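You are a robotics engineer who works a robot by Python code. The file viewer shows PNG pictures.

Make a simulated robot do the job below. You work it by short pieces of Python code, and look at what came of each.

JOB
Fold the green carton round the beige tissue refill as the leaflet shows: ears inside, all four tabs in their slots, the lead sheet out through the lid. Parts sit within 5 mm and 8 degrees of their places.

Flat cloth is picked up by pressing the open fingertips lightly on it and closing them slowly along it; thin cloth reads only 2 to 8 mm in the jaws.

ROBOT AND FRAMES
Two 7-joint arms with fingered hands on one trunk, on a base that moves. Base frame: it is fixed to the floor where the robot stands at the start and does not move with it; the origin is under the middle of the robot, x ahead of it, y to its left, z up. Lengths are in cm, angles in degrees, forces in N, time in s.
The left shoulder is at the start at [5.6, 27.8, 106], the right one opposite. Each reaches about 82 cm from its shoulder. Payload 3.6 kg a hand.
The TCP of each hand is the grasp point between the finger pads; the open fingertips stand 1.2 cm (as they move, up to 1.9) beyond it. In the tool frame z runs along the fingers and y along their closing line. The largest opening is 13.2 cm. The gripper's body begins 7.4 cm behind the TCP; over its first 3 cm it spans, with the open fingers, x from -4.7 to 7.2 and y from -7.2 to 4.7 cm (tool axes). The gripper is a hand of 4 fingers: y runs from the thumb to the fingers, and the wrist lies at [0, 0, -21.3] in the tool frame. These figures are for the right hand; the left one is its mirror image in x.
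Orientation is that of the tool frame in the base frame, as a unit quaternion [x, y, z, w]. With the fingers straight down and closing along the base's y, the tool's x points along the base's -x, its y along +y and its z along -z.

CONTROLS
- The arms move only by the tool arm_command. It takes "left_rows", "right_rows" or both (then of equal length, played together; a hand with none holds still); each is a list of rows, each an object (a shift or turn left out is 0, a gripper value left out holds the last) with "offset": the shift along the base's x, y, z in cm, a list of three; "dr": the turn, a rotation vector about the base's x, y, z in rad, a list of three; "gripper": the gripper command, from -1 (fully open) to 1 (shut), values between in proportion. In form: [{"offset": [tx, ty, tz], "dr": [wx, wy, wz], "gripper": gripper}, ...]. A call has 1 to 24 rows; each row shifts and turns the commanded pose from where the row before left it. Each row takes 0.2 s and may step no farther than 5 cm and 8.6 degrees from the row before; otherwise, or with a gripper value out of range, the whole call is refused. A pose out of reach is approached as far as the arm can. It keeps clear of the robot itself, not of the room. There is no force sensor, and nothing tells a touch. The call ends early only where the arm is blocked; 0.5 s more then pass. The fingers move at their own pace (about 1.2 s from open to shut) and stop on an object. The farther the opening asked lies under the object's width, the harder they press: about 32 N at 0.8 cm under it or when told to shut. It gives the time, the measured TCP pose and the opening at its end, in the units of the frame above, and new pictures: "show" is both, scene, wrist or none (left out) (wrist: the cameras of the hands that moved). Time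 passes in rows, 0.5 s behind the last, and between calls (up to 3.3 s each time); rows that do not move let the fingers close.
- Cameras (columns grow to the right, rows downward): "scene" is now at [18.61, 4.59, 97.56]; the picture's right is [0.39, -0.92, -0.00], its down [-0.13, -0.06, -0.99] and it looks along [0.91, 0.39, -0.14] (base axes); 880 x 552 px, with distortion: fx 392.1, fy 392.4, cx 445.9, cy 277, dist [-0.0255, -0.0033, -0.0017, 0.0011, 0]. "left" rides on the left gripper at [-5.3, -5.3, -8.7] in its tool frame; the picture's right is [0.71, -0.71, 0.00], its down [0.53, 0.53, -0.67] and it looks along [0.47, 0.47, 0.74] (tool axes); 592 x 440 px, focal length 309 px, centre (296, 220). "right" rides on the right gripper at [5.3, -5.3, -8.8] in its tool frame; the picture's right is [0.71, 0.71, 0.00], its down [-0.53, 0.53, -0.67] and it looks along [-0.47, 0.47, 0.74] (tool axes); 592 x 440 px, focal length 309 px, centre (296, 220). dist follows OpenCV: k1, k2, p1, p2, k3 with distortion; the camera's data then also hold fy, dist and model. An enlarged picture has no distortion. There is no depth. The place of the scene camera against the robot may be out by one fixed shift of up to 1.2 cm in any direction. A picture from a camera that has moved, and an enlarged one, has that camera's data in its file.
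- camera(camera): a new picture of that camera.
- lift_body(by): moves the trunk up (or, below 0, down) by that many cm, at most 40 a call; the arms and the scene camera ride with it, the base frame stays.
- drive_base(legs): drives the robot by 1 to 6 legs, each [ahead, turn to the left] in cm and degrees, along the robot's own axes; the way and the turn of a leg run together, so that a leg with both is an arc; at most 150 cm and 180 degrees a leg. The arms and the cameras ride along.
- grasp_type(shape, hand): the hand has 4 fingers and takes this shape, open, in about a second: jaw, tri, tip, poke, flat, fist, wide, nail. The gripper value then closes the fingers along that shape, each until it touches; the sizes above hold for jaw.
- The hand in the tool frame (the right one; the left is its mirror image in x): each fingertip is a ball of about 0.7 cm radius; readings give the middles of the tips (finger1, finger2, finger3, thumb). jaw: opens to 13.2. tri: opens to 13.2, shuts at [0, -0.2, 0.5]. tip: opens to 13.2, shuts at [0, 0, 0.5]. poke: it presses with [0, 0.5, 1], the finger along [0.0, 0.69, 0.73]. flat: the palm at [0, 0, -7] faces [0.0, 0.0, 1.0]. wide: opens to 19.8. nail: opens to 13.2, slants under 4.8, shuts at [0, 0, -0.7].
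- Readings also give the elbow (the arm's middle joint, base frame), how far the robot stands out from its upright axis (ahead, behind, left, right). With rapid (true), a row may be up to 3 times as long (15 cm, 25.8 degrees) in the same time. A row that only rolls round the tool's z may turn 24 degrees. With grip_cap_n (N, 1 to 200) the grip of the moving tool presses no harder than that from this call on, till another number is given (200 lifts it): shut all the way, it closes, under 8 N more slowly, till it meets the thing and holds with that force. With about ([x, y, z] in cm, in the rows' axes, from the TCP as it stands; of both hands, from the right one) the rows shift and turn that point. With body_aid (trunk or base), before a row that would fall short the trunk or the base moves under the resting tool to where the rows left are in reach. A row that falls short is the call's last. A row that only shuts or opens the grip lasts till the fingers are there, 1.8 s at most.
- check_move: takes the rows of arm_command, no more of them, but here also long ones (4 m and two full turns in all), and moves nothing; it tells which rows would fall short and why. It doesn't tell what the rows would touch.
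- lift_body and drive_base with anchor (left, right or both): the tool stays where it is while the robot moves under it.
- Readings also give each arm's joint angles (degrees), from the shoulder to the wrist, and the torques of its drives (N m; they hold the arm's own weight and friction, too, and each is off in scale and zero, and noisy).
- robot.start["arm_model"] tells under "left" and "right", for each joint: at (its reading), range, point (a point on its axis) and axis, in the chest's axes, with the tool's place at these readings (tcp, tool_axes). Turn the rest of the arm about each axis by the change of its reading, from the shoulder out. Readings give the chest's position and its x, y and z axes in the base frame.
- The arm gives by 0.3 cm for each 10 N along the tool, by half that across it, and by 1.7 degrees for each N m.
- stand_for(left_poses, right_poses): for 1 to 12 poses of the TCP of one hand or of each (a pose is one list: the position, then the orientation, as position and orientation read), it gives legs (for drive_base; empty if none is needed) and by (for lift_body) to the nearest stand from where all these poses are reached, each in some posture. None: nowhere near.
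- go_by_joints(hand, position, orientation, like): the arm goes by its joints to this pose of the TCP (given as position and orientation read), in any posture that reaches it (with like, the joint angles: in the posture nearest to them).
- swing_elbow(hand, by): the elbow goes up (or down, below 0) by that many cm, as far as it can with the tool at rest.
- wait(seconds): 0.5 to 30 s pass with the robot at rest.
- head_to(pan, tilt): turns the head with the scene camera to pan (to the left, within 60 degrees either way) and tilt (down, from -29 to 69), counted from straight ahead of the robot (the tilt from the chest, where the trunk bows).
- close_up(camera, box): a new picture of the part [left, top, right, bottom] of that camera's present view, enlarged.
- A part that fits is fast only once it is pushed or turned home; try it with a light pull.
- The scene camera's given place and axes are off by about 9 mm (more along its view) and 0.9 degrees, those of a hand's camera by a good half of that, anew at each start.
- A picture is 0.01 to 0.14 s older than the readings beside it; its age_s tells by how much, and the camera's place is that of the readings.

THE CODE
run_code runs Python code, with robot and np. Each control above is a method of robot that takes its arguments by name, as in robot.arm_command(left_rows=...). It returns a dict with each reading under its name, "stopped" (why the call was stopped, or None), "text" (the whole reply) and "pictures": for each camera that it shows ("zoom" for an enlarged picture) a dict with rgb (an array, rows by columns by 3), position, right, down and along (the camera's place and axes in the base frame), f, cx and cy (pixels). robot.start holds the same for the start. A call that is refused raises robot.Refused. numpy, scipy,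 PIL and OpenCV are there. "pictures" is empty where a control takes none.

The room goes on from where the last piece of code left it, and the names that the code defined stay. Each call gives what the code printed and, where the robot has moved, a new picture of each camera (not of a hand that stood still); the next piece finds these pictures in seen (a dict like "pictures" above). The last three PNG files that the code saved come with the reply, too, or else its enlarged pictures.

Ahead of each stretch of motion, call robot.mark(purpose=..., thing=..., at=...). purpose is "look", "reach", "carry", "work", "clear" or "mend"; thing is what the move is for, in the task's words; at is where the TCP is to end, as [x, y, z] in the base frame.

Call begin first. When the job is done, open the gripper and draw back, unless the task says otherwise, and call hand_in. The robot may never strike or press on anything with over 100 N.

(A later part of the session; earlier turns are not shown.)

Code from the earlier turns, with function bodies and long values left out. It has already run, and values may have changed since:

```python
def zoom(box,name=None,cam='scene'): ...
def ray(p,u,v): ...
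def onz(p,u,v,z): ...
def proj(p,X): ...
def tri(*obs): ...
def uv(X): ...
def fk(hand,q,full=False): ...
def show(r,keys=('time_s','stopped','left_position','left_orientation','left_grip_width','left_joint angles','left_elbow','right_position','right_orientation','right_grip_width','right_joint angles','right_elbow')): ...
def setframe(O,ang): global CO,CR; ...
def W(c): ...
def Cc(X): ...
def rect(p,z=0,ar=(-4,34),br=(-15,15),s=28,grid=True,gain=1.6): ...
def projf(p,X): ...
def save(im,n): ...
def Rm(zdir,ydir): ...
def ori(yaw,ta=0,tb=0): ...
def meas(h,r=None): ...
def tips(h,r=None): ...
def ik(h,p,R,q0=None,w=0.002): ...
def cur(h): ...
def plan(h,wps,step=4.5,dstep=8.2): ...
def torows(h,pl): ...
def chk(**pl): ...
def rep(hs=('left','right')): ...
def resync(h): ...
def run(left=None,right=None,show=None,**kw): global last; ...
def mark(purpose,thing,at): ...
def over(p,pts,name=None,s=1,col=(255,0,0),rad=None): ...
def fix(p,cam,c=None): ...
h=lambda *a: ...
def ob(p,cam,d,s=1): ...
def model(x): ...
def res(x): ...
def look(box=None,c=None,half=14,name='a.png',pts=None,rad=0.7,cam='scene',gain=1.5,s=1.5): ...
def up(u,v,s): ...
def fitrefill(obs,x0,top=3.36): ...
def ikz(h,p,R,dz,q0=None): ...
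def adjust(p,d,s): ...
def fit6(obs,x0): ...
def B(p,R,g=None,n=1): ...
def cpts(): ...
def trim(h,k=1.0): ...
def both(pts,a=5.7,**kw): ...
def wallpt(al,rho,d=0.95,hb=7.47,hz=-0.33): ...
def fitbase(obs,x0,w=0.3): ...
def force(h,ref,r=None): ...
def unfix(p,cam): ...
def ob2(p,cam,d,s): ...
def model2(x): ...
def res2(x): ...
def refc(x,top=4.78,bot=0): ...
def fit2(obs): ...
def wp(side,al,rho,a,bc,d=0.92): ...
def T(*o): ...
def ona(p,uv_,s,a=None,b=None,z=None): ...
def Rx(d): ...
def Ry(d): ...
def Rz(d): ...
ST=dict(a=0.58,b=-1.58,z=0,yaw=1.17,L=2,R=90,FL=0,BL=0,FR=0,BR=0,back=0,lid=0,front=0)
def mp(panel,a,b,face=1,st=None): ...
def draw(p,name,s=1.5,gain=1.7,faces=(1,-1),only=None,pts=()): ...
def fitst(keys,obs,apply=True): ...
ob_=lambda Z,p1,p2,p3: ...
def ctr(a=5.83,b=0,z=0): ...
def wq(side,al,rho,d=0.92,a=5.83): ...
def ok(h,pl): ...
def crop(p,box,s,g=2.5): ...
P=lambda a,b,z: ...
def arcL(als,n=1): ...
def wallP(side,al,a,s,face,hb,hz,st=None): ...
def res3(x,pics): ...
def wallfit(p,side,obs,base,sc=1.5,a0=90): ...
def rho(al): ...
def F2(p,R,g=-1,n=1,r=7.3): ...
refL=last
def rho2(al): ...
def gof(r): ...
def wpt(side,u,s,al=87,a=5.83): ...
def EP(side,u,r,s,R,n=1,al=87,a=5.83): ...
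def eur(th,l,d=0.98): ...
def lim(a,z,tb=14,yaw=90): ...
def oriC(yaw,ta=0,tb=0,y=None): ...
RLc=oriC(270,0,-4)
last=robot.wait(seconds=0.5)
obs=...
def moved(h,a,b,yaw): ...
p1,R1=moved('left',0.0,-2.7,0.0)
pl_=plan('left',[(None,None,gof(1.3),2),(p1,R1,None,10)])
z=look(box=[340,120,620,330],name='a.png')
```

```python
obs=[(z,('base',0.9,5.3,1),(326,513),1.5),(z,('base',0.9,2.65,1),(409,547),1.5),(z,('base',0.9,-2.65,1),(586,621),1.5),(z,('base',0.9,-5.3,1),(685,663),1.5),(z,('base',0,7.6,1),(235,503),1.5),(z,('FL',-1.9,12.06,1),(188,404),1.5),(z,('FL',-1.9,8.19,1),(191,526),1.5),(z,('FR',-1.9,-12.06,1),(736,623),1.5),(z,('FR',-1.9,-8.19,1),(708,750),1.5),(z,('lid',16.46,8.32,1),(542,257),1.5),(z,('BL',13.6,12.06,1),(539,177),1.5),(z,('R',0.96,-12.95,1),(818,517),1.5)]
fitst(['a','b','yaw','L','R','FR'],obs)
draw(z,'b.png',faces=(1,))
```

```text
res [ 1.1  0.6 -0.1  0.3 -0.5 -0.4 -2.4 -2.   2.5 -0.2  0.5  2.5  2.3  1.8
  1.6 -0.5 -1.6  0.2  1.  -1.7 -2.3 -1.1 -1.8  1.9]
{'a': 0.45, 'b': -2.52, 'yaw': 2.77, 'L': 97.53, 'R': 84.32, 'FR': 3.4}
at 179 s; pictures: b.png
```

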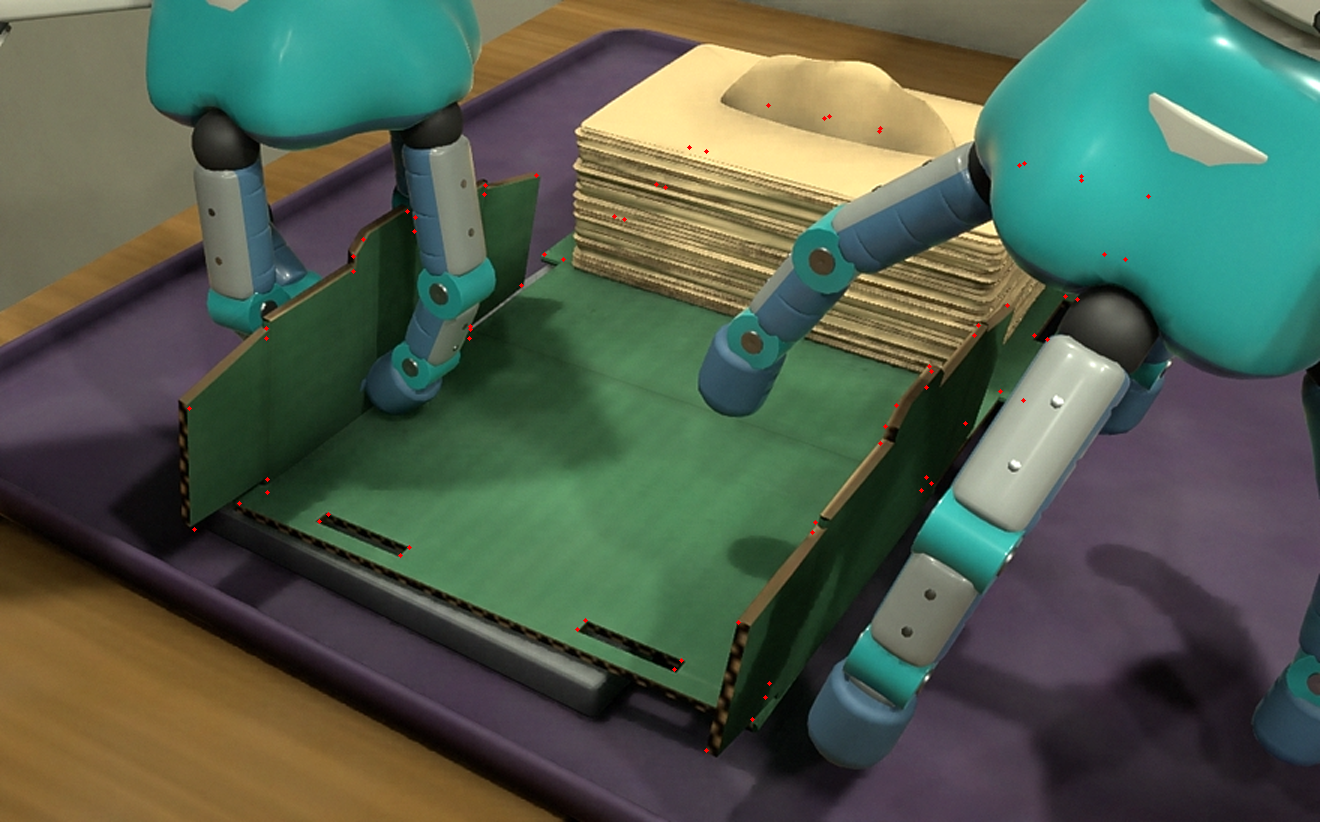

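```python
p1,R1=moved('left',-0.05,-2.85,-0.6)
pl_=plan('left',[(p1,R1,None,3)])
run(left=pl_)
ST.update(a=0,b=-2.85,yaw=0)
z=look(box=[340,120,620,330],name='a.png'); draw(z,'b.png',faces=(1,))
```

```text
left tcp [5.86 5.03 1.37] err [-0.08 -0.08 -0.09] rot [-0.28  0.04  0.18] w 1.47 
   q [56.3, 54.6, -68.6, 91.1, -101.5, 74.1, 127.7] elbow [-16.7   23.04  30.08] tq [12.54, 6.77, 6.28, 1.45, 0.16, -0.01, 0.02]
at 180 s; pictures: scene, left, a.png, b.png
```

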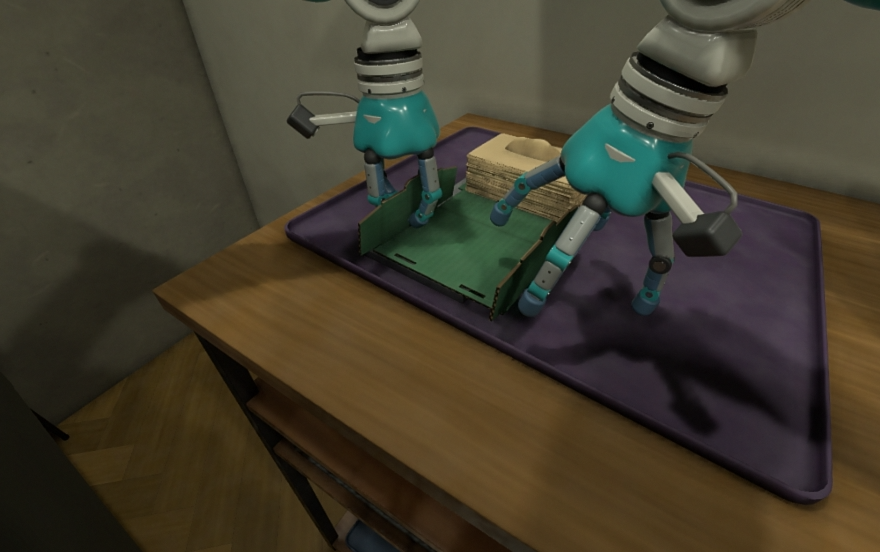

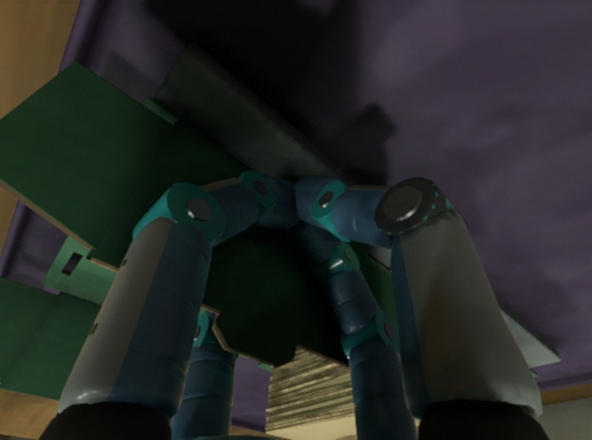

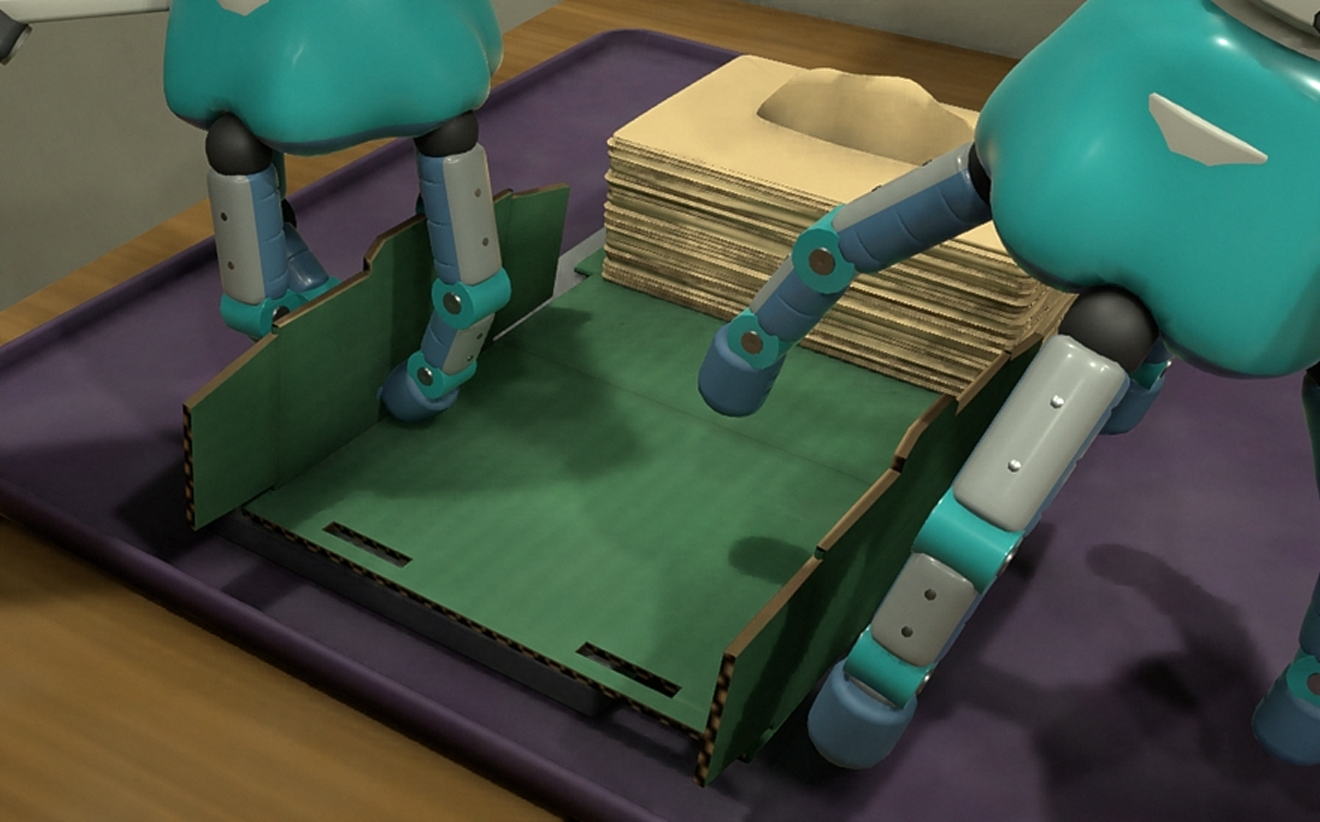

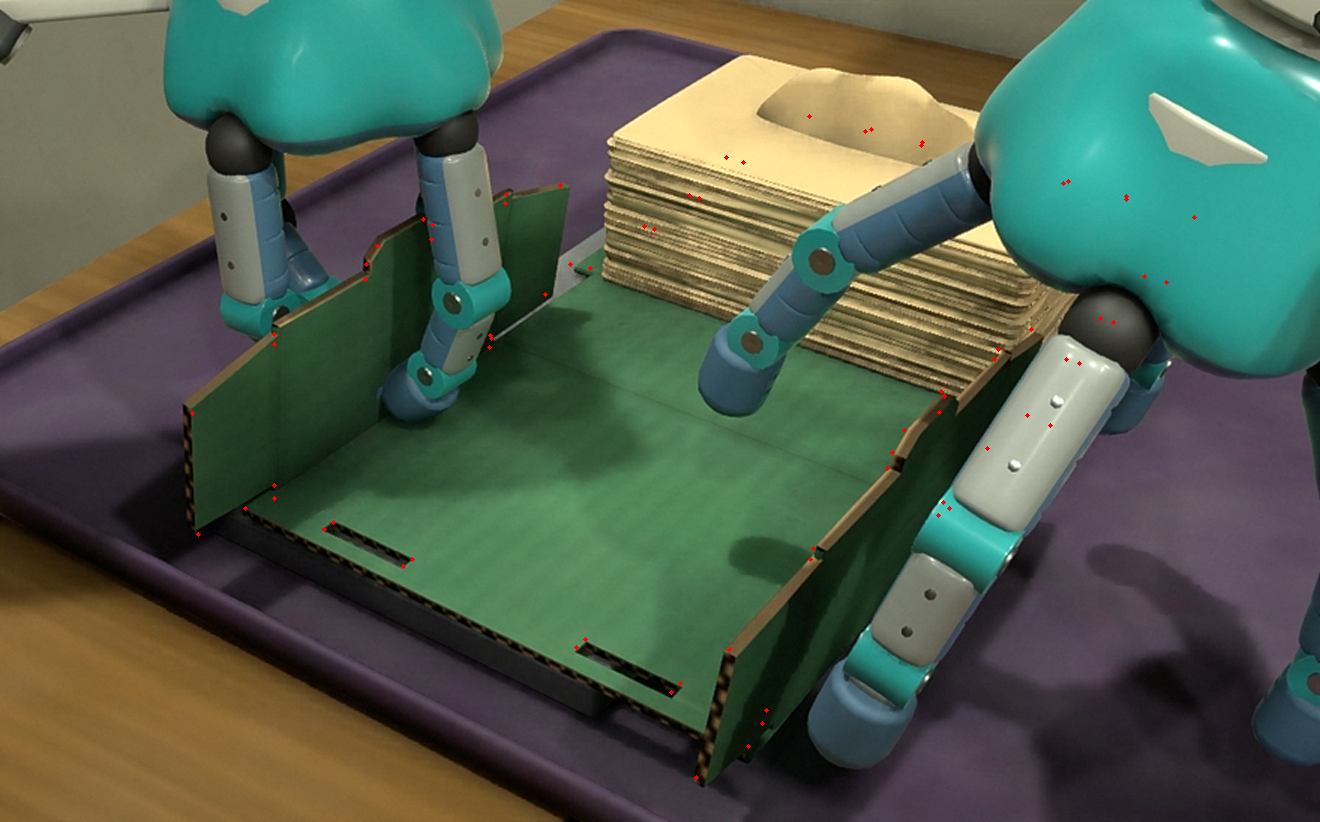

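```python
ST.update(a=-0.08,b=-2.87,yaw=-0.5,L=86,R=85.5)
RLh=oriC(270,0,0)
def TP(loc,R,r,n=1): return (ctr(*loc)-0.5*R[:,2],R,gof(r),n)
pl_=plan('left',[TP((5.83,8.3,1.0),oriC(270,0,-2),2.8),TP((5.83,8.55,1.0),RLh,4.3),TP((5.83,8.55,1.0),RLh,4.3,2),TP((5.83,8.45,0.2),RLh,4.3,2)])
RRe=oriC(90,0,12)
pr_=plan('right',[EP(-1,-2.0,6.85,1.8,RRe,n=4),EP(-1,-1.3,6.85,1.15,RRe,n=2)])
print(ok('right',pr_))
mark('reach','ears of the right end wall',pr_[-1][0])
run(left=pl_,right=pr_,grip_cap_n=200)
print(force('left',refL),last['left_fingertips'],last['right_fingertips']); print(tips('left'),tips('right'))
z=look(box=[340,120,620,330],name='a.png'); draw(z,'b.png',faces=(1,),pts=tips('right'))
```

```text
OK
left tcp [5.65 5.46 1.05] err [-0.17 -0.07  0.35] rot [-0.53 -0.24 -0.12] w 7.18 
   q [56.9, 54.0, -70.0, 91.7, -104.8, 75.6, 132.8] elbow [-16.68  22.76  30.04] tq [9.85, 5.32, 4.09, 0.77, -0.12, -0.43, 0.13]
right tcp [  5.64 -11.93   1.49] err [-0.03  0.05  0.05] rot [ 0.11 -0.18 -0.2 ] w 12.32 
   q [75.6, 0.6, -78.8, 55.6, 78.6, -66.4, -15.1] elbow [ -4.25 -42.67  29.13] tq [13.74, 2.55, 4.14, 0.78, 0.1, 0.05, 0.06]
[-2.07  1.54  9.39] [[-4.37, -0.01, 0.47], [-0.03, 4.17, 0.43], [4.31, -0.01, 0.48], [0.0, -4.19, 0.58]] [[6.82, 0.02, 0.6], [0.03, 6.84, 0.48], [-6.91, -0.04, 0.5], [0.0, -6.82, 0.55]]
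[[1.28 5.51 0.56]
 [5.58 1.29 0.66]
 [9.96 5.42 0.59]
 [5.7  9.65 0.43]] [[ -1.17 -11.7    0.89]
 [  5.69  -5.14   2.46]
 [ 12.56 -11.95   1.01]
 [  5.57 -18.48  -0.48]]
at 182 s; pictures: scene, right, left, a.png, b.png
```

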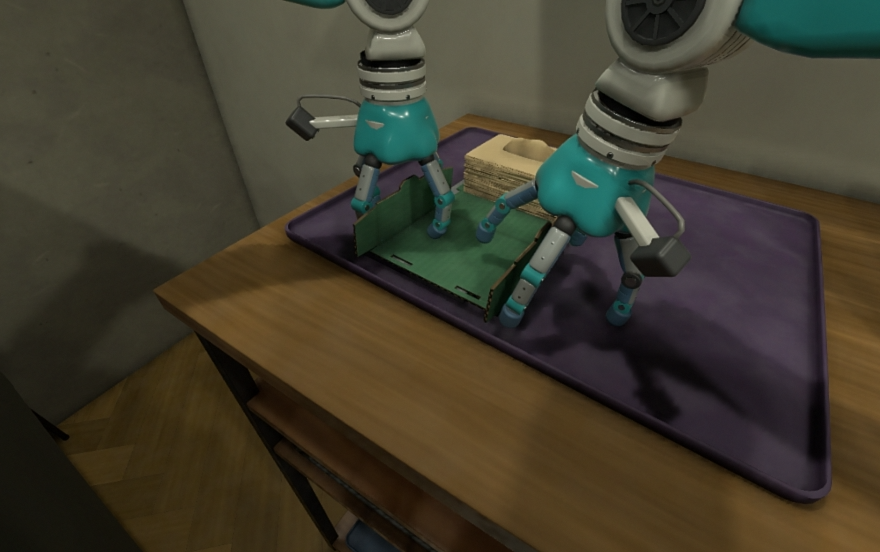

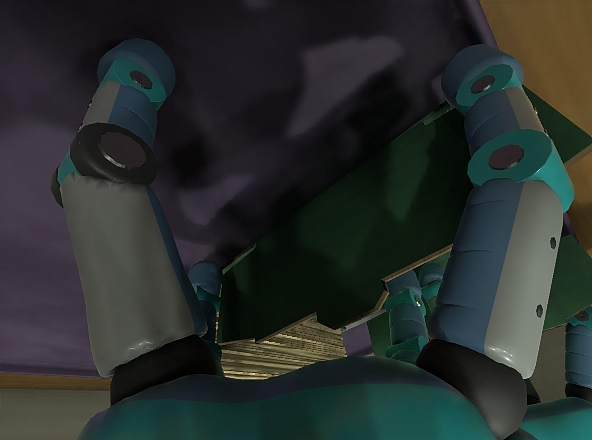

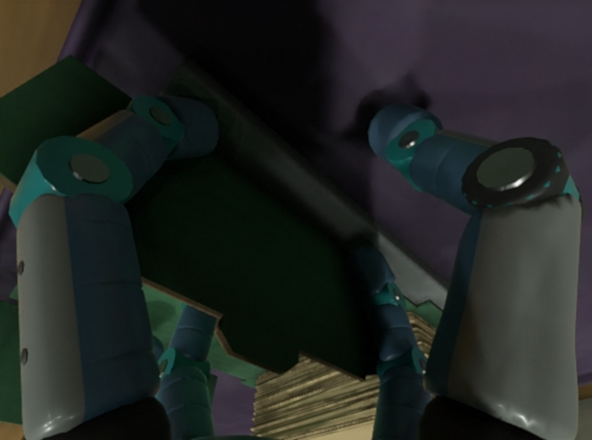

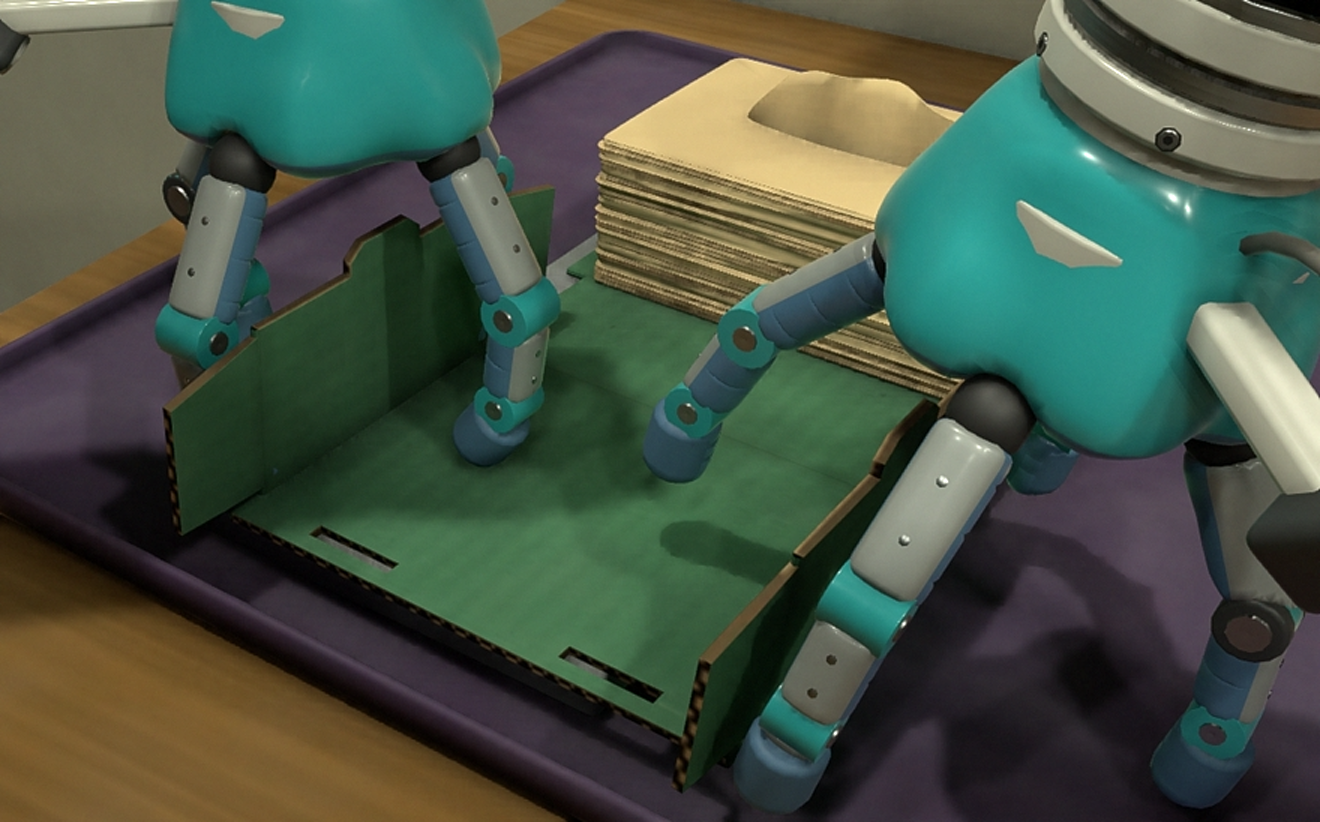

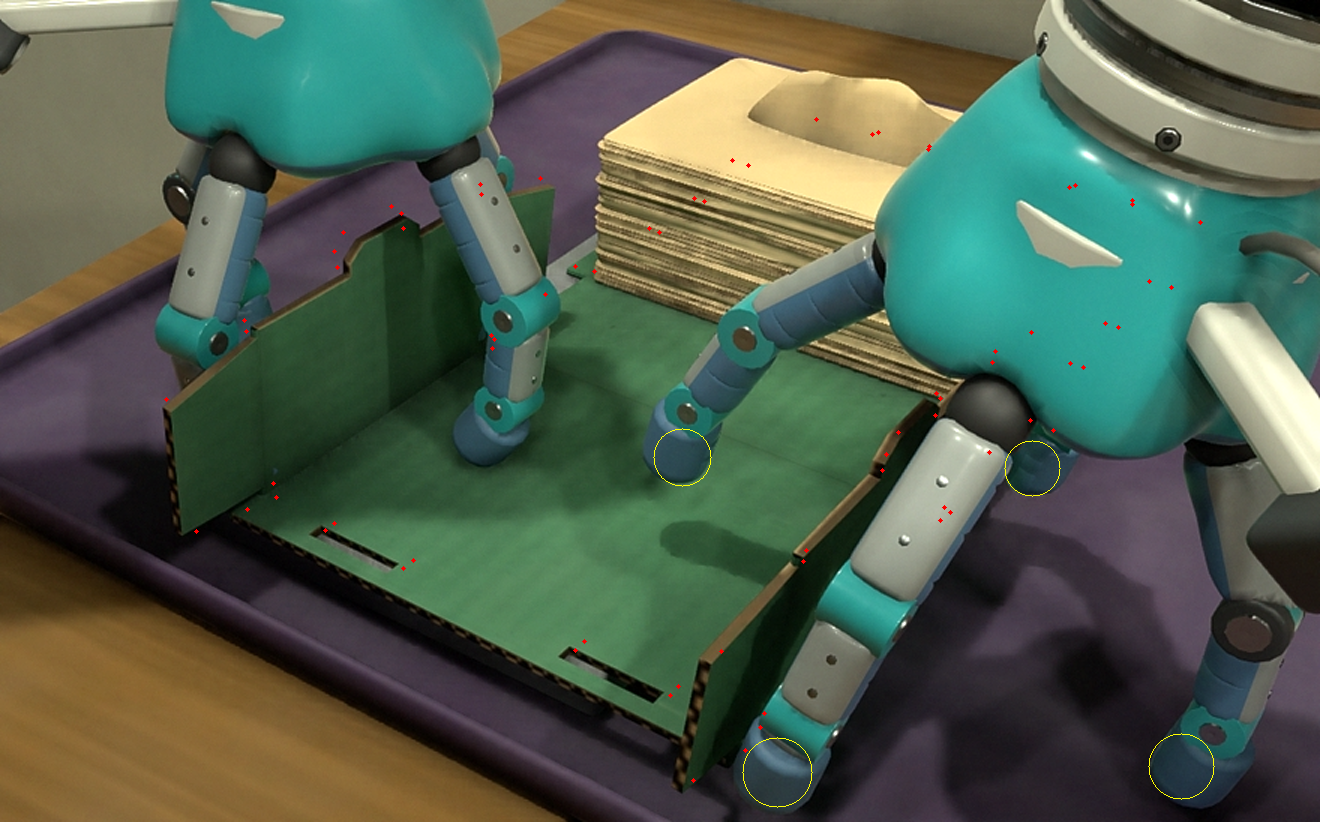

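```python
obs=[(z,('base',0.9,5.3,1),(319,526),1.5),(z,('base',0.9,2.65,1),(399,564),1.5),(z,('base',0.9,-2.65,1),(568,646),1.5),(z,('base',0.9,-5.3,1),(664,693),1.5),(z,('base',0,7.6,1),(232,514),1.5),(z,('FL',-1.9,12.06,1),(172,413),1.5),(z,('FL',-1.9,8.19,1),(183,535),1.5),(z,('FR',-1.9,-12.06,1),(700,660),1.5),(z,('FR',-1.9,-8.19,1),(673,788),1.5),(z,('lid',16.46,8.32,1),(567,270),1.5),(z,('BL',13.6,12.06,1),(555,187),1.5),(z,('R',0.96,-12.95,1),(793,555),1.5)]
fitst(['a','b','yaw','L','R','FR'],obs)
def RE(tb): return oriC(90,0,tb)
pr_=plan('right',[EP(-1,u,r,s,RE(tb)) for u,r,s,tb in [(-1.0,6.85,1.15,12),(-0.5,6.85,1.15,12),(0.0,6.85,1.15,12),(0.45,6.85,1.15,12.5),(0.9,6.85,1.15,13),(1.35,6.55,1.2,13.5)]])
print(ok('right',pr_),len(pr_))
mark('work','ears of the right end wall',pr_[-1][0])
refR=last
run(right=pr_)
print(force('right',refR),last['right_fingertips']); print(tips('right'))
z=look(box=[340,120,620,330],name='a.png')
```

```text
res [ 1.1  0.5 -0.6  0.3  0.2  0.7 -1.4 -0.3  0.8 -1.5  0.7  0.5  0.6  0.9
  1.2 -0.8 -0.2 -0.7  0.7 -0.6 -1.8  0.8 -1.3  1.4]
{'a': -0.46, 'b': -2.68, 'yaw': -0.99, 'L': 95.82, 'R': 84.69, 'FR': 4.17}
OK 6
right tcp [ 5.45 -9.78  2.08] err [ 0.19 -0.58  0.46] rot [-0.58 -0.02 -0.31] w 9.01 
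   q [76.7, -3.6, -77.2, 49.7, 79.0, -66.5, -16.4] elbow [ -5.66 -40.6   29.14] tq [12.11, -3.19, 4.82, 0.88, 0.31, 3.37, 0.12]
[ -4.35 -18.35  13.06] [[4.81, 0.05, 0.82], [-0.03, 2.96, 0.59], [-4.11, 0.0, 0.65], [0.0, -3.89, 0.73]]
[[  0.65  -9.44   1.29]
 [  5.55  -6.77   2.17]
 [  9.56  -9.73   1.45]
 [  5.37 -13.41   0.5 ]]
at 184 s; pictures: scene, right, a.png
```

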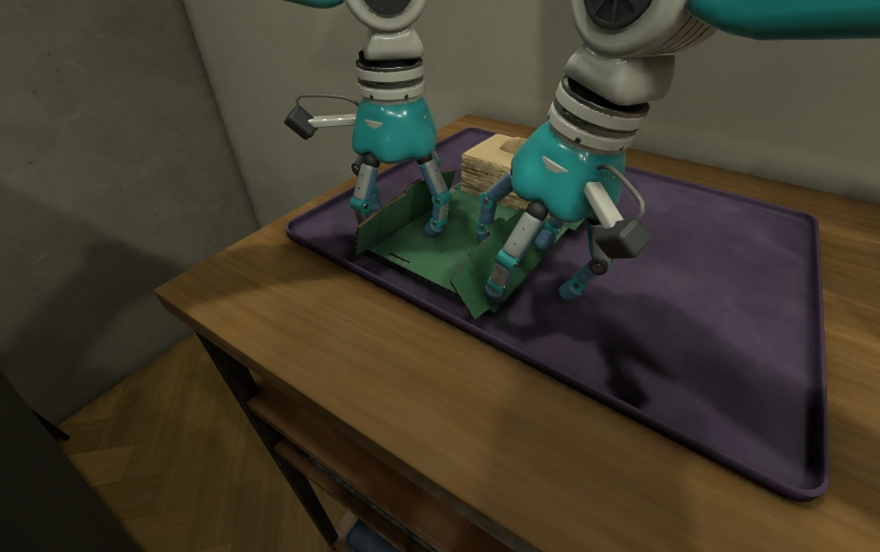

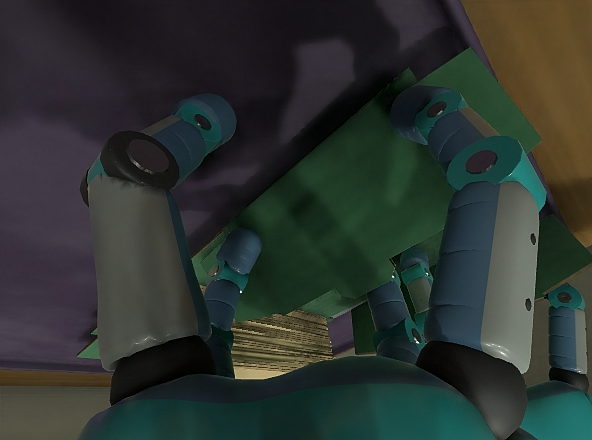

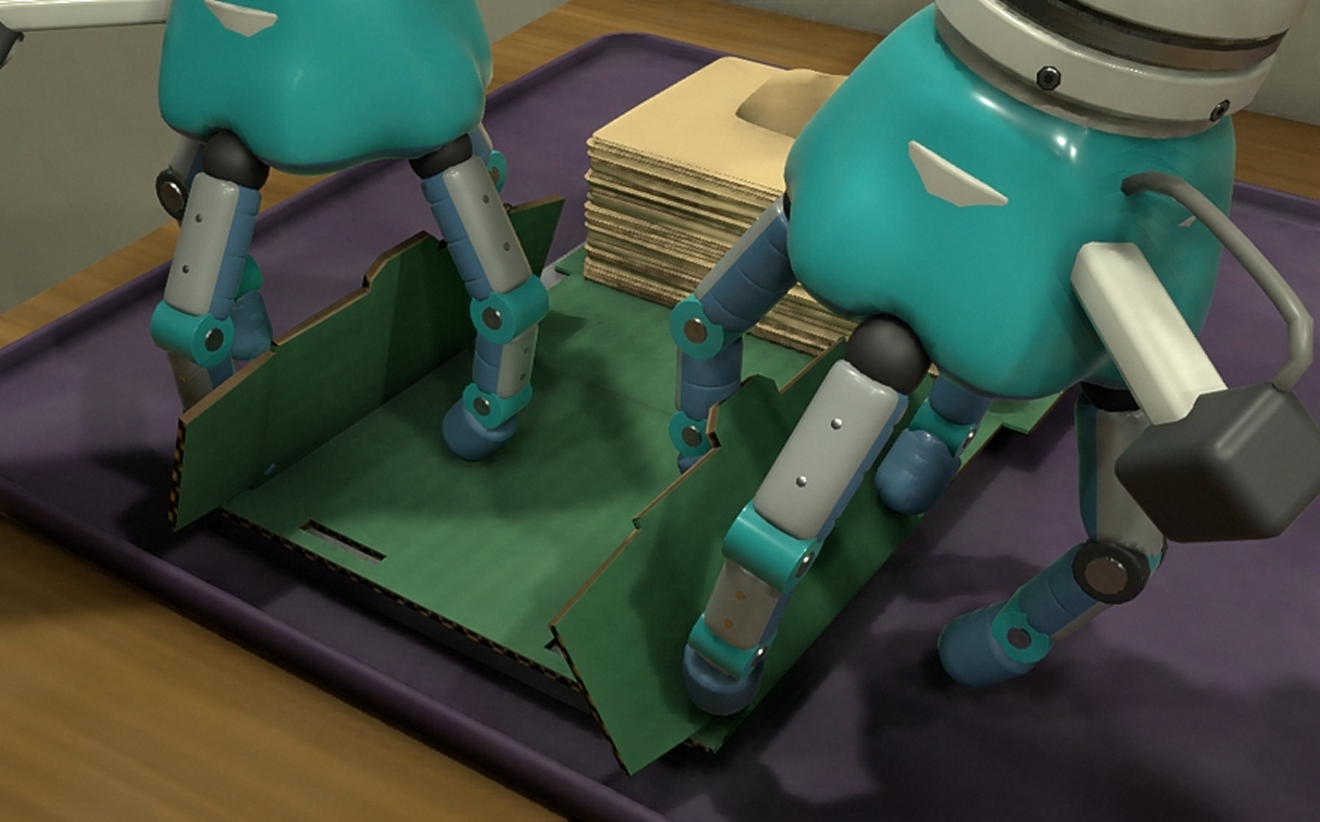

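```python
z_old=z
resync('right')
p0,R0=cur('right')
pr_=plan('right',[(p0+[0,-0.5,0],None,-1),(p0+[0,-1.3,0],None,-1),(p0+[0,-2.4,0.2],RE(12),-1,2)])
pr_=[(p,R,-1.0) for p,R,g in pr_]
mark('mend','ears of the right end wall',pr_[-1][0])
run(right=pr_)
print(last['right_fingertips'],last['left_fingertips'],force('left',refL))
z=look(box=[340,120,620,330],name='a.png'); draw(z,'b.png',faces=(1,))
```

```text
right tcp [  5.15 -11.57   1.69] err [-0.3   0.62 -0.59] rot [ 0.78 -0.    0.06] w 13.18 
   q [75.3, 0.7, -77.9, 56.6, 77.8, -66.6, -14.2] elbow [ -4.41 -42.76  28.86] tq [14.52, 1.07, 4.2, 0.36, 0.07, 0.02, 0.0]
[[7.29, 0.02, 0.45], [0.04, 7.29, 0.5], [-7.18, -0.08, 0.52], [0.09, -7.3, 0.67]] [[-4.38, 0.02, 0.45], [0.03, 4.25, 0.54], [4.32, 0.01, 0.47], [0.0, -4.19, 0.58]] [-0.59  4.51  9.47]
at 185 s; pictures: scene, right, a.png, b.png
```

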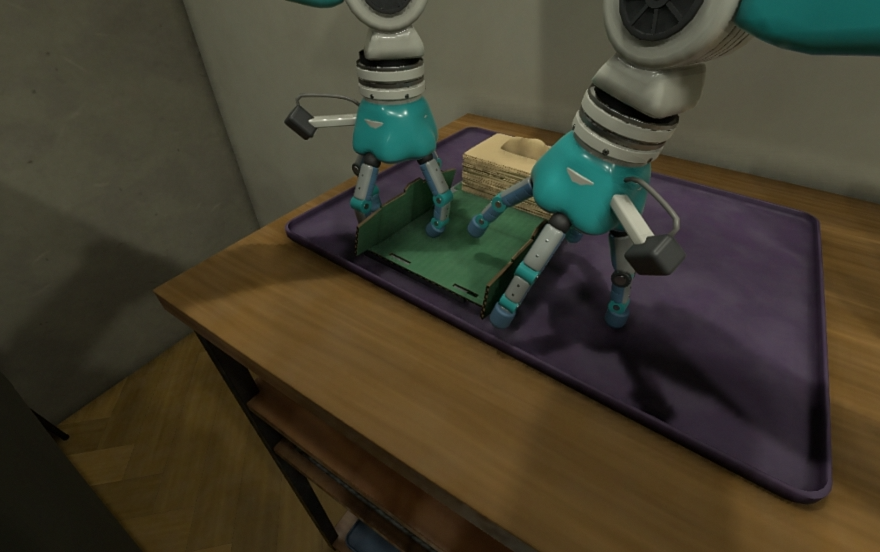

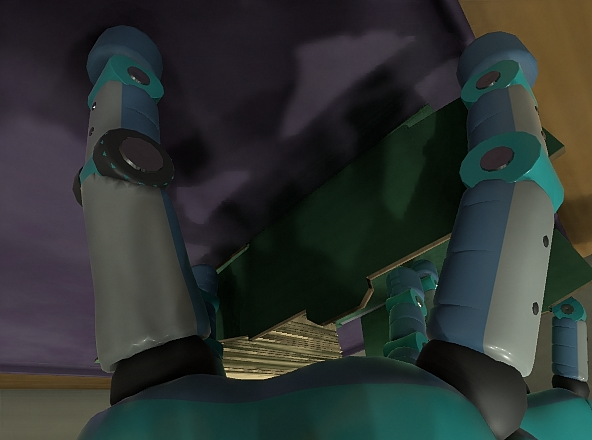

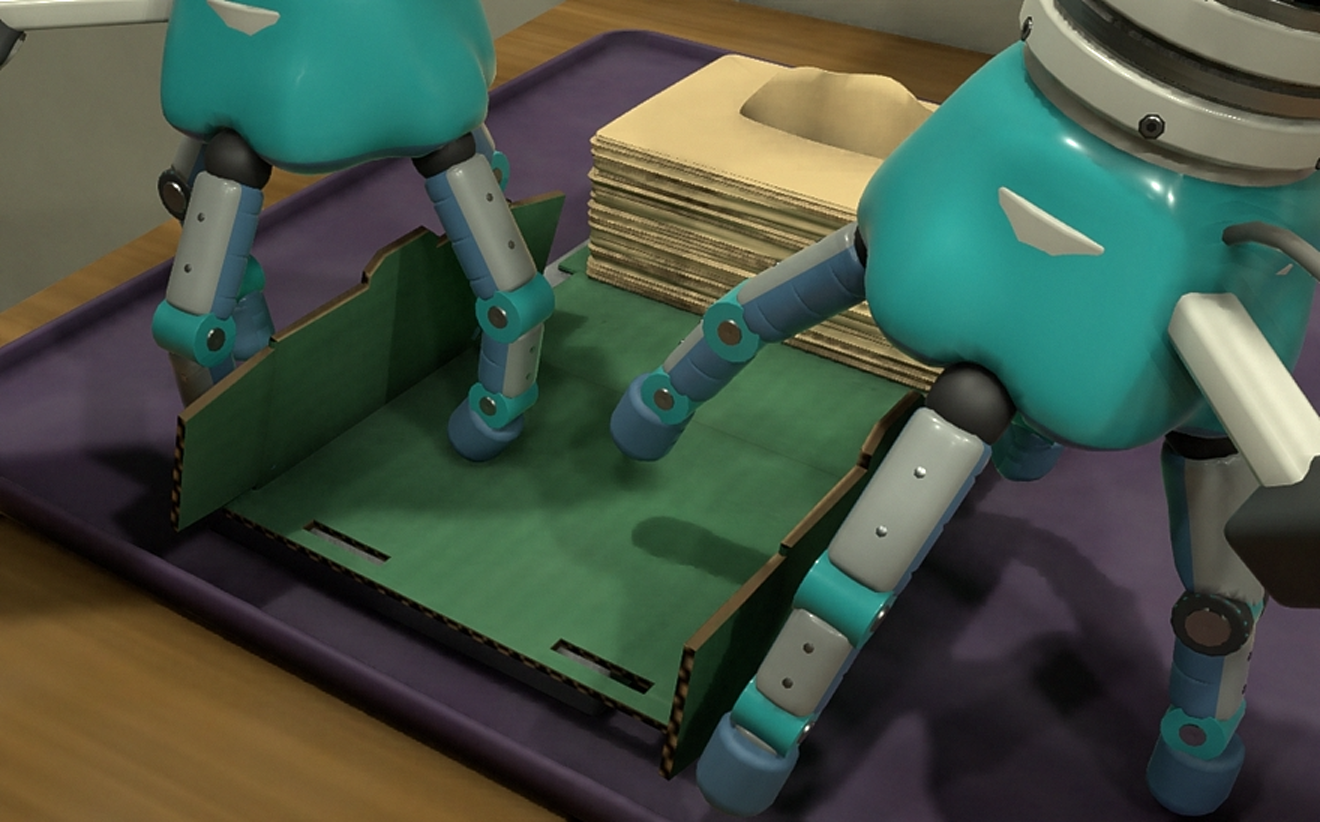

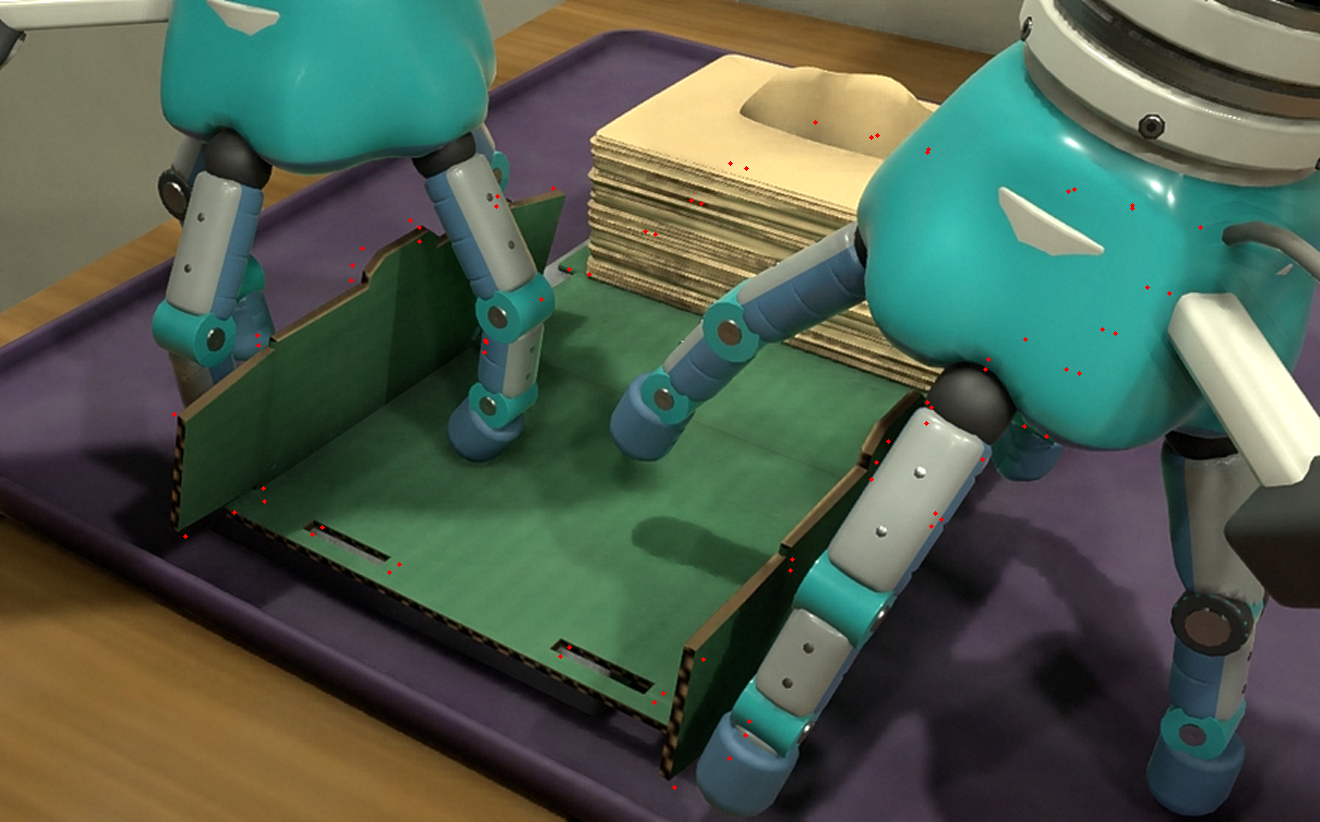

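```python
resync('right')
obs=[(z,('base',0.9,5.3,1),(311,520),1.5),(z,('base',0.9,2.65,1),(391,557),1.5),(z,('base',0.9,-2.65,1),(560,638),1.5),(z,('base',0.9,-5.3,1),(655,685),1.5),(z,('base',0,7.6,1),(225,508),1.5),(z,('FL',-1.9,12.06,1),(186,422),1.5),(z,('FL',-1.9,8.19,1),(180,531),1.5),(z,('FR',-1.9,-12.06,1),(684,648),1.5),(z,('FR',-1.9,-8.19,1),(662,776),1.5),(z,('lid',16.46,8.32,1),(558,266),1.5),(z,('BL',13.6,12.06,1),(565,196),1.5),(z,('R',0.96,-12.95,1),(780,545),1.5)]
fitst(['a','b','yaw','L','R','FR'],obs)
pr_=plan('right',[EP(-1,u,7.3,s,RE(tb)) for u,s,tb in [(-1.0,1.1,11),(-0.6,1.1,11),(-0.2,1.1,11),(0.2,1.1,11.5)]])
print(ok('right',pr_),len(pr_))
mark('work','ears of the right end wall',pr_[-1][0])
refR=last
run(right=pr_)
print(force('right',refR),last['right_fingertips']); print(tips('right'))
z=look(box=[340,120,620,330],name='a.png')
pr=look(box=[150,20,592,348],cam='right',name='c.png',gain=2.2)
```

```text
res [ 1.5  0.6 -0.4  0.6 -0.1  0.9 -1.4 -0.5  0.7 -1.2  1.1  0.8 -0.2  1.4
  1.8 -1.2 -0.8 -0.3  1.1 -0.9 -1.6 -0.9 -1.5  1.2]
{'a': -0.37, 'b': -2.33, 'yaw': -0.75, 'L': 105.13, 'R': 85.37, 'FR': 5.59}
OK 4
right tcp [ 5.52 -9.89  1.6 ] err [0.15 0.07 0.13] rot [-0.5   0.01  0.21] w 13.18 
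   q [76.8, -5.0, -77.4, 47.2, 78.9, -67.8, -18.2] elbow [ -5.6  -40.01  28.95] tq [14.74, 0.81, 4.37, 1.68, 0.28, 0.53, -0.01]
[ 0.46 -2.63 -0.12] [[7.29, 0.02, 0.45], [0.04, 7.29, 0.5], [-7.35, -0.04, 0.5], [0.09, -7.3, 0.67]]
[[ -1.77  -9.72   1.16]
 [  5.55  -2.64   2.5 ]
 [ 12.87  -9.91   1.1 ]
 [  5.36 -16.93  -0.45]]
at 187 s; pictures: scene, right, a.png, c.png
```

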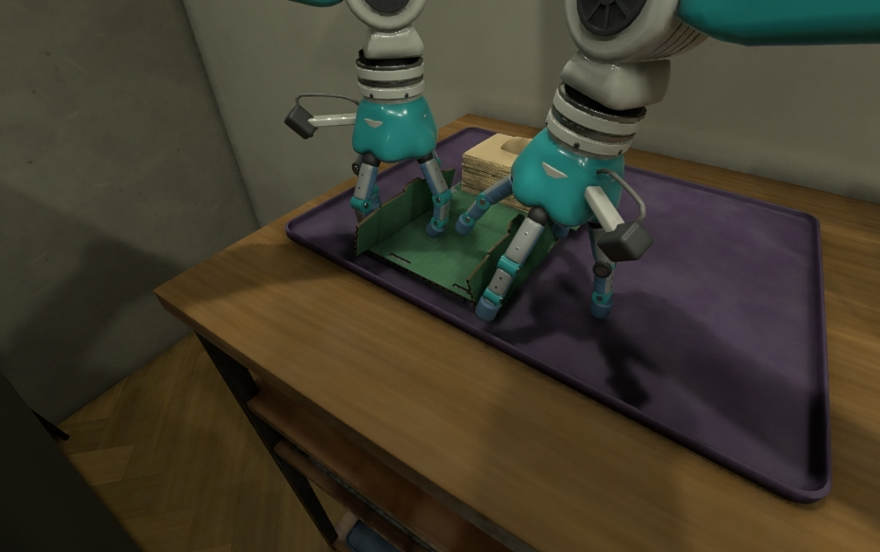

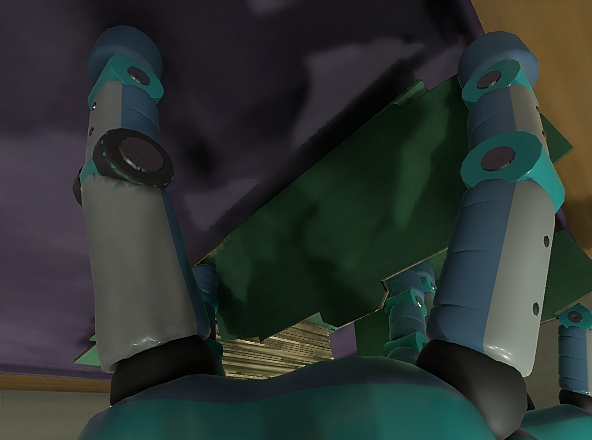

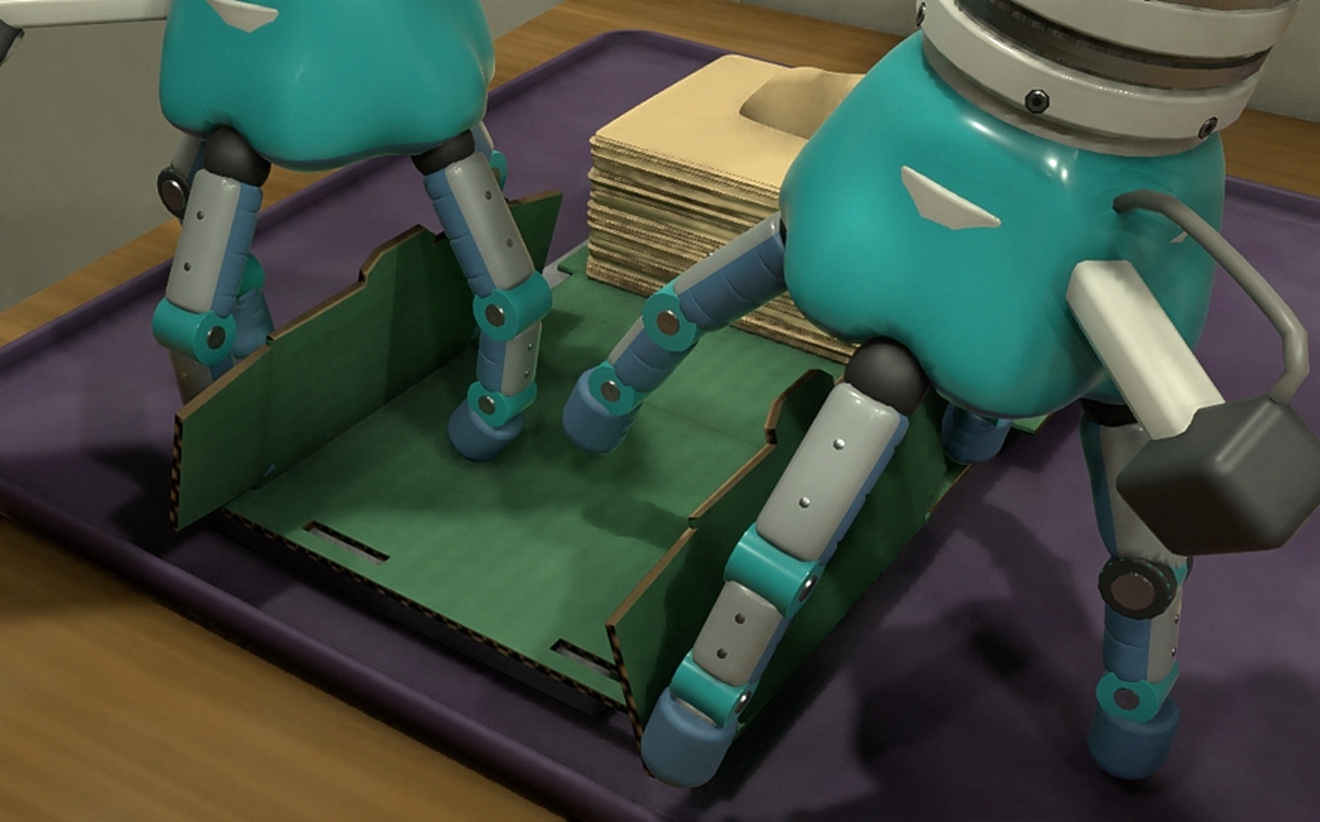

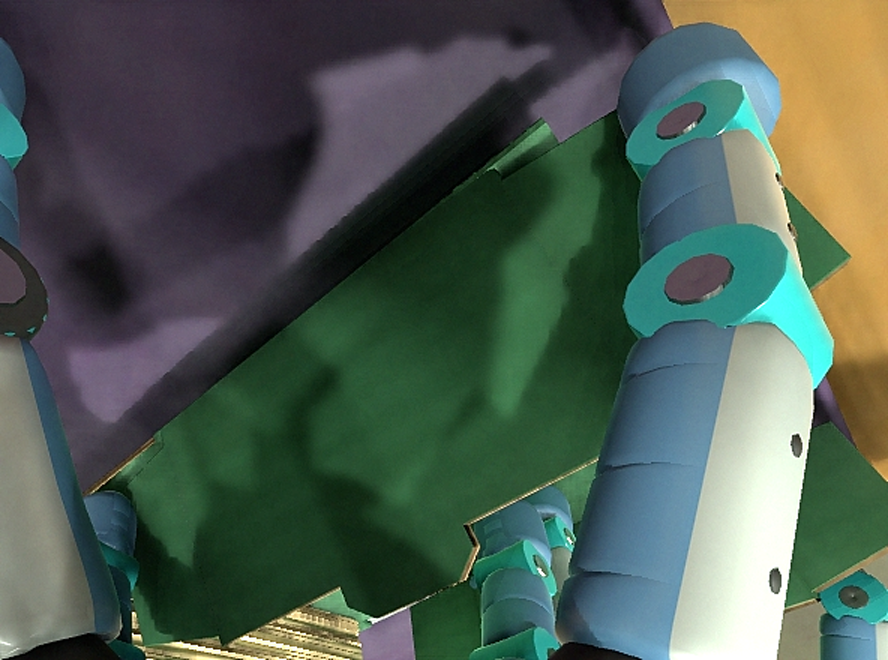

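```python
obs=[(z,('base',0.9,5.3,1),(311,520),1.5),(z,('base',0.9,2.65,1),(391,557),1.5),(z,('base',0.9,-2.65,1),(560,638),1.5),(z,('base',0,7.6,1),(224,508),1.5),(z,('lid',16.46,8.32,1),(557,266),1.5),(z,('FR',-1.9,-12.06,1),(606,626),1.5),(z,('FR',-1.9,-12.06,-1),(616,627),1.5),(z,('R',0.96,-12.95,1),(687,518),1.5),(z,('R',4.45,-12.95,-1),(777,446),1.5),(z,('R',4.85,-13.7,-1),(781,399),1.5)]
ST['R']=105
fitst(['a','b','yaw','R','FR'],obs)
draw(pr,'b.png',faces=(-1,),only=['R','FR','BR','base'],gain=2.2)
```

```text
res [ 0.8  0.5 -0.7  0.3  0.1 -0.1  0.5 -0.9 -1.  -1.3  0.6 -2.3  0.4 -1.2
 -0.5  1.   0.2 -0.6 -0.7  5.2]
{'a': -0.33, 'b': -2.33, 'yaw': -0.3, 'R': 108.94, 'FR': 8.57}
at 187 s; pictures: b.png
```

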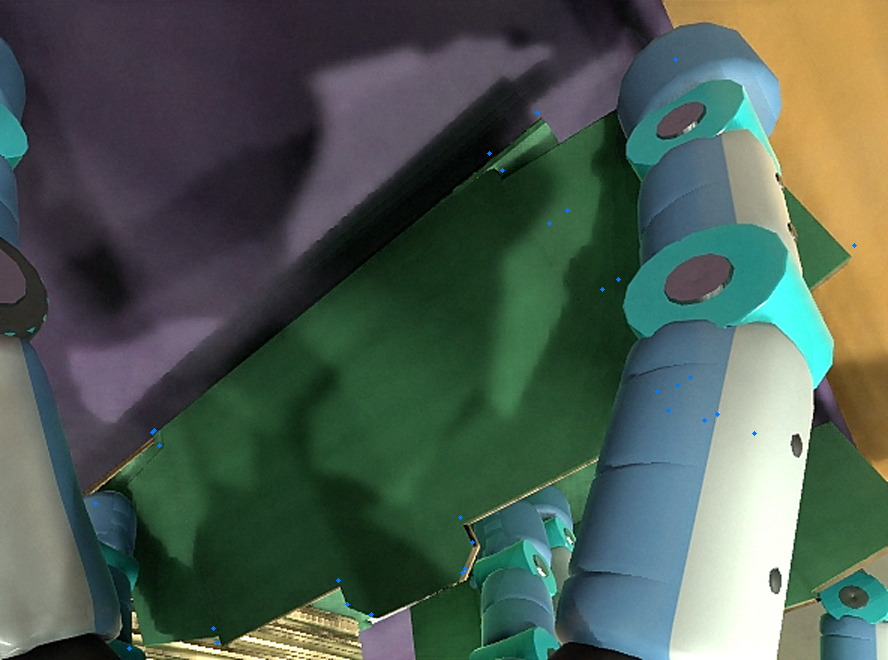

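```python
ST.update(R=85.5,FR=5)
def H2(z,b=-3.7,tb=6.0,a=5.85,r=7.3):
    R=oriC(135,0,tb); mid=R@np.array([-r/2,r/2,0.5]); return (ctr(a,b,z)-mid,R,gof(r),1)
pr_=plan('right',[EP(-1,-0.8,7.3,1.2,RE(11)),EP(-1,-1.6,7.3,2.2,RE(11)),EP(-1,-1.8,7.3,6.0,oriC(96,0,10)),(H2(7.2)[0]+[0,-0.6,0],oriC(118,0,8)),H2(6.6),H2(3.5),H2(1.3)])
t=plan('right',[H2(3),H2(-0.2)])
print(ok('right',pr_),len(pr_),ok('right',t),H2(0)[0])
```

```text
OK 11 right hand would fall short: row 7 (row 7: the arm would meet the robot's body; short by 1.7 cm and 0.0 degrees; the last pose is in reach with the tr [  5.47 -11.24  -0.04]
at 187 s; pictures: scene
```

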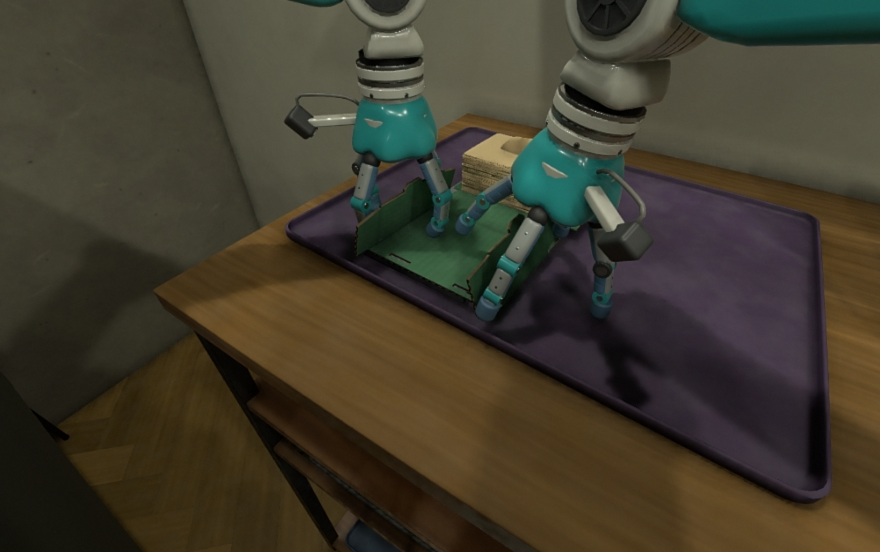

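```python
for b in (-3.7,-3.9):
  for tb in (5.5,6,6.5,7,7.5,8):
    t=plan('right',[EP(-1,-1.8,7.3,6.0,oriC(96,0,10)),H2(6.6,b,tb),H2(1.3,b,tb),H2(0.6,b,tb),H2(-0.05,b,tb)])
    print(b,tb,ok('right',t)[:110])
```

```text
-3.7 5.5 right hand would fall short: row 9, 10, 11 (row 9: the arm would meet the robot's body; short by 0.6 cm and 0.
-3.7 6 right hand would fall short: row 10, 11 (row 10: the arm would meet the robot's body; short by 0.6 cm and 0.0 
-3.7 6.5 right hand would fall short: row 11 (row 11: the arm would meet the robot's body; short by 0.6 cm and 0.0 degr
-3.7 7 OK
-3.7 7.5 OK
-3.7 8 OK
-3.9 5.5 right hand would fall short: row 10, 11 (row 10: the arm would meet the robot's body; short by 0.5 cm and 0.0 
-3.9 6 right hand would fall short: row 11 (row 11: the arm would meet the robot's body; short by 0.6 cm and 0.0 degr
-3.9 6.5 OK
-3.9 7 OK
-3.9 7.5 OK
-3.9 8 OK
at 187 s; pictures: scene
```

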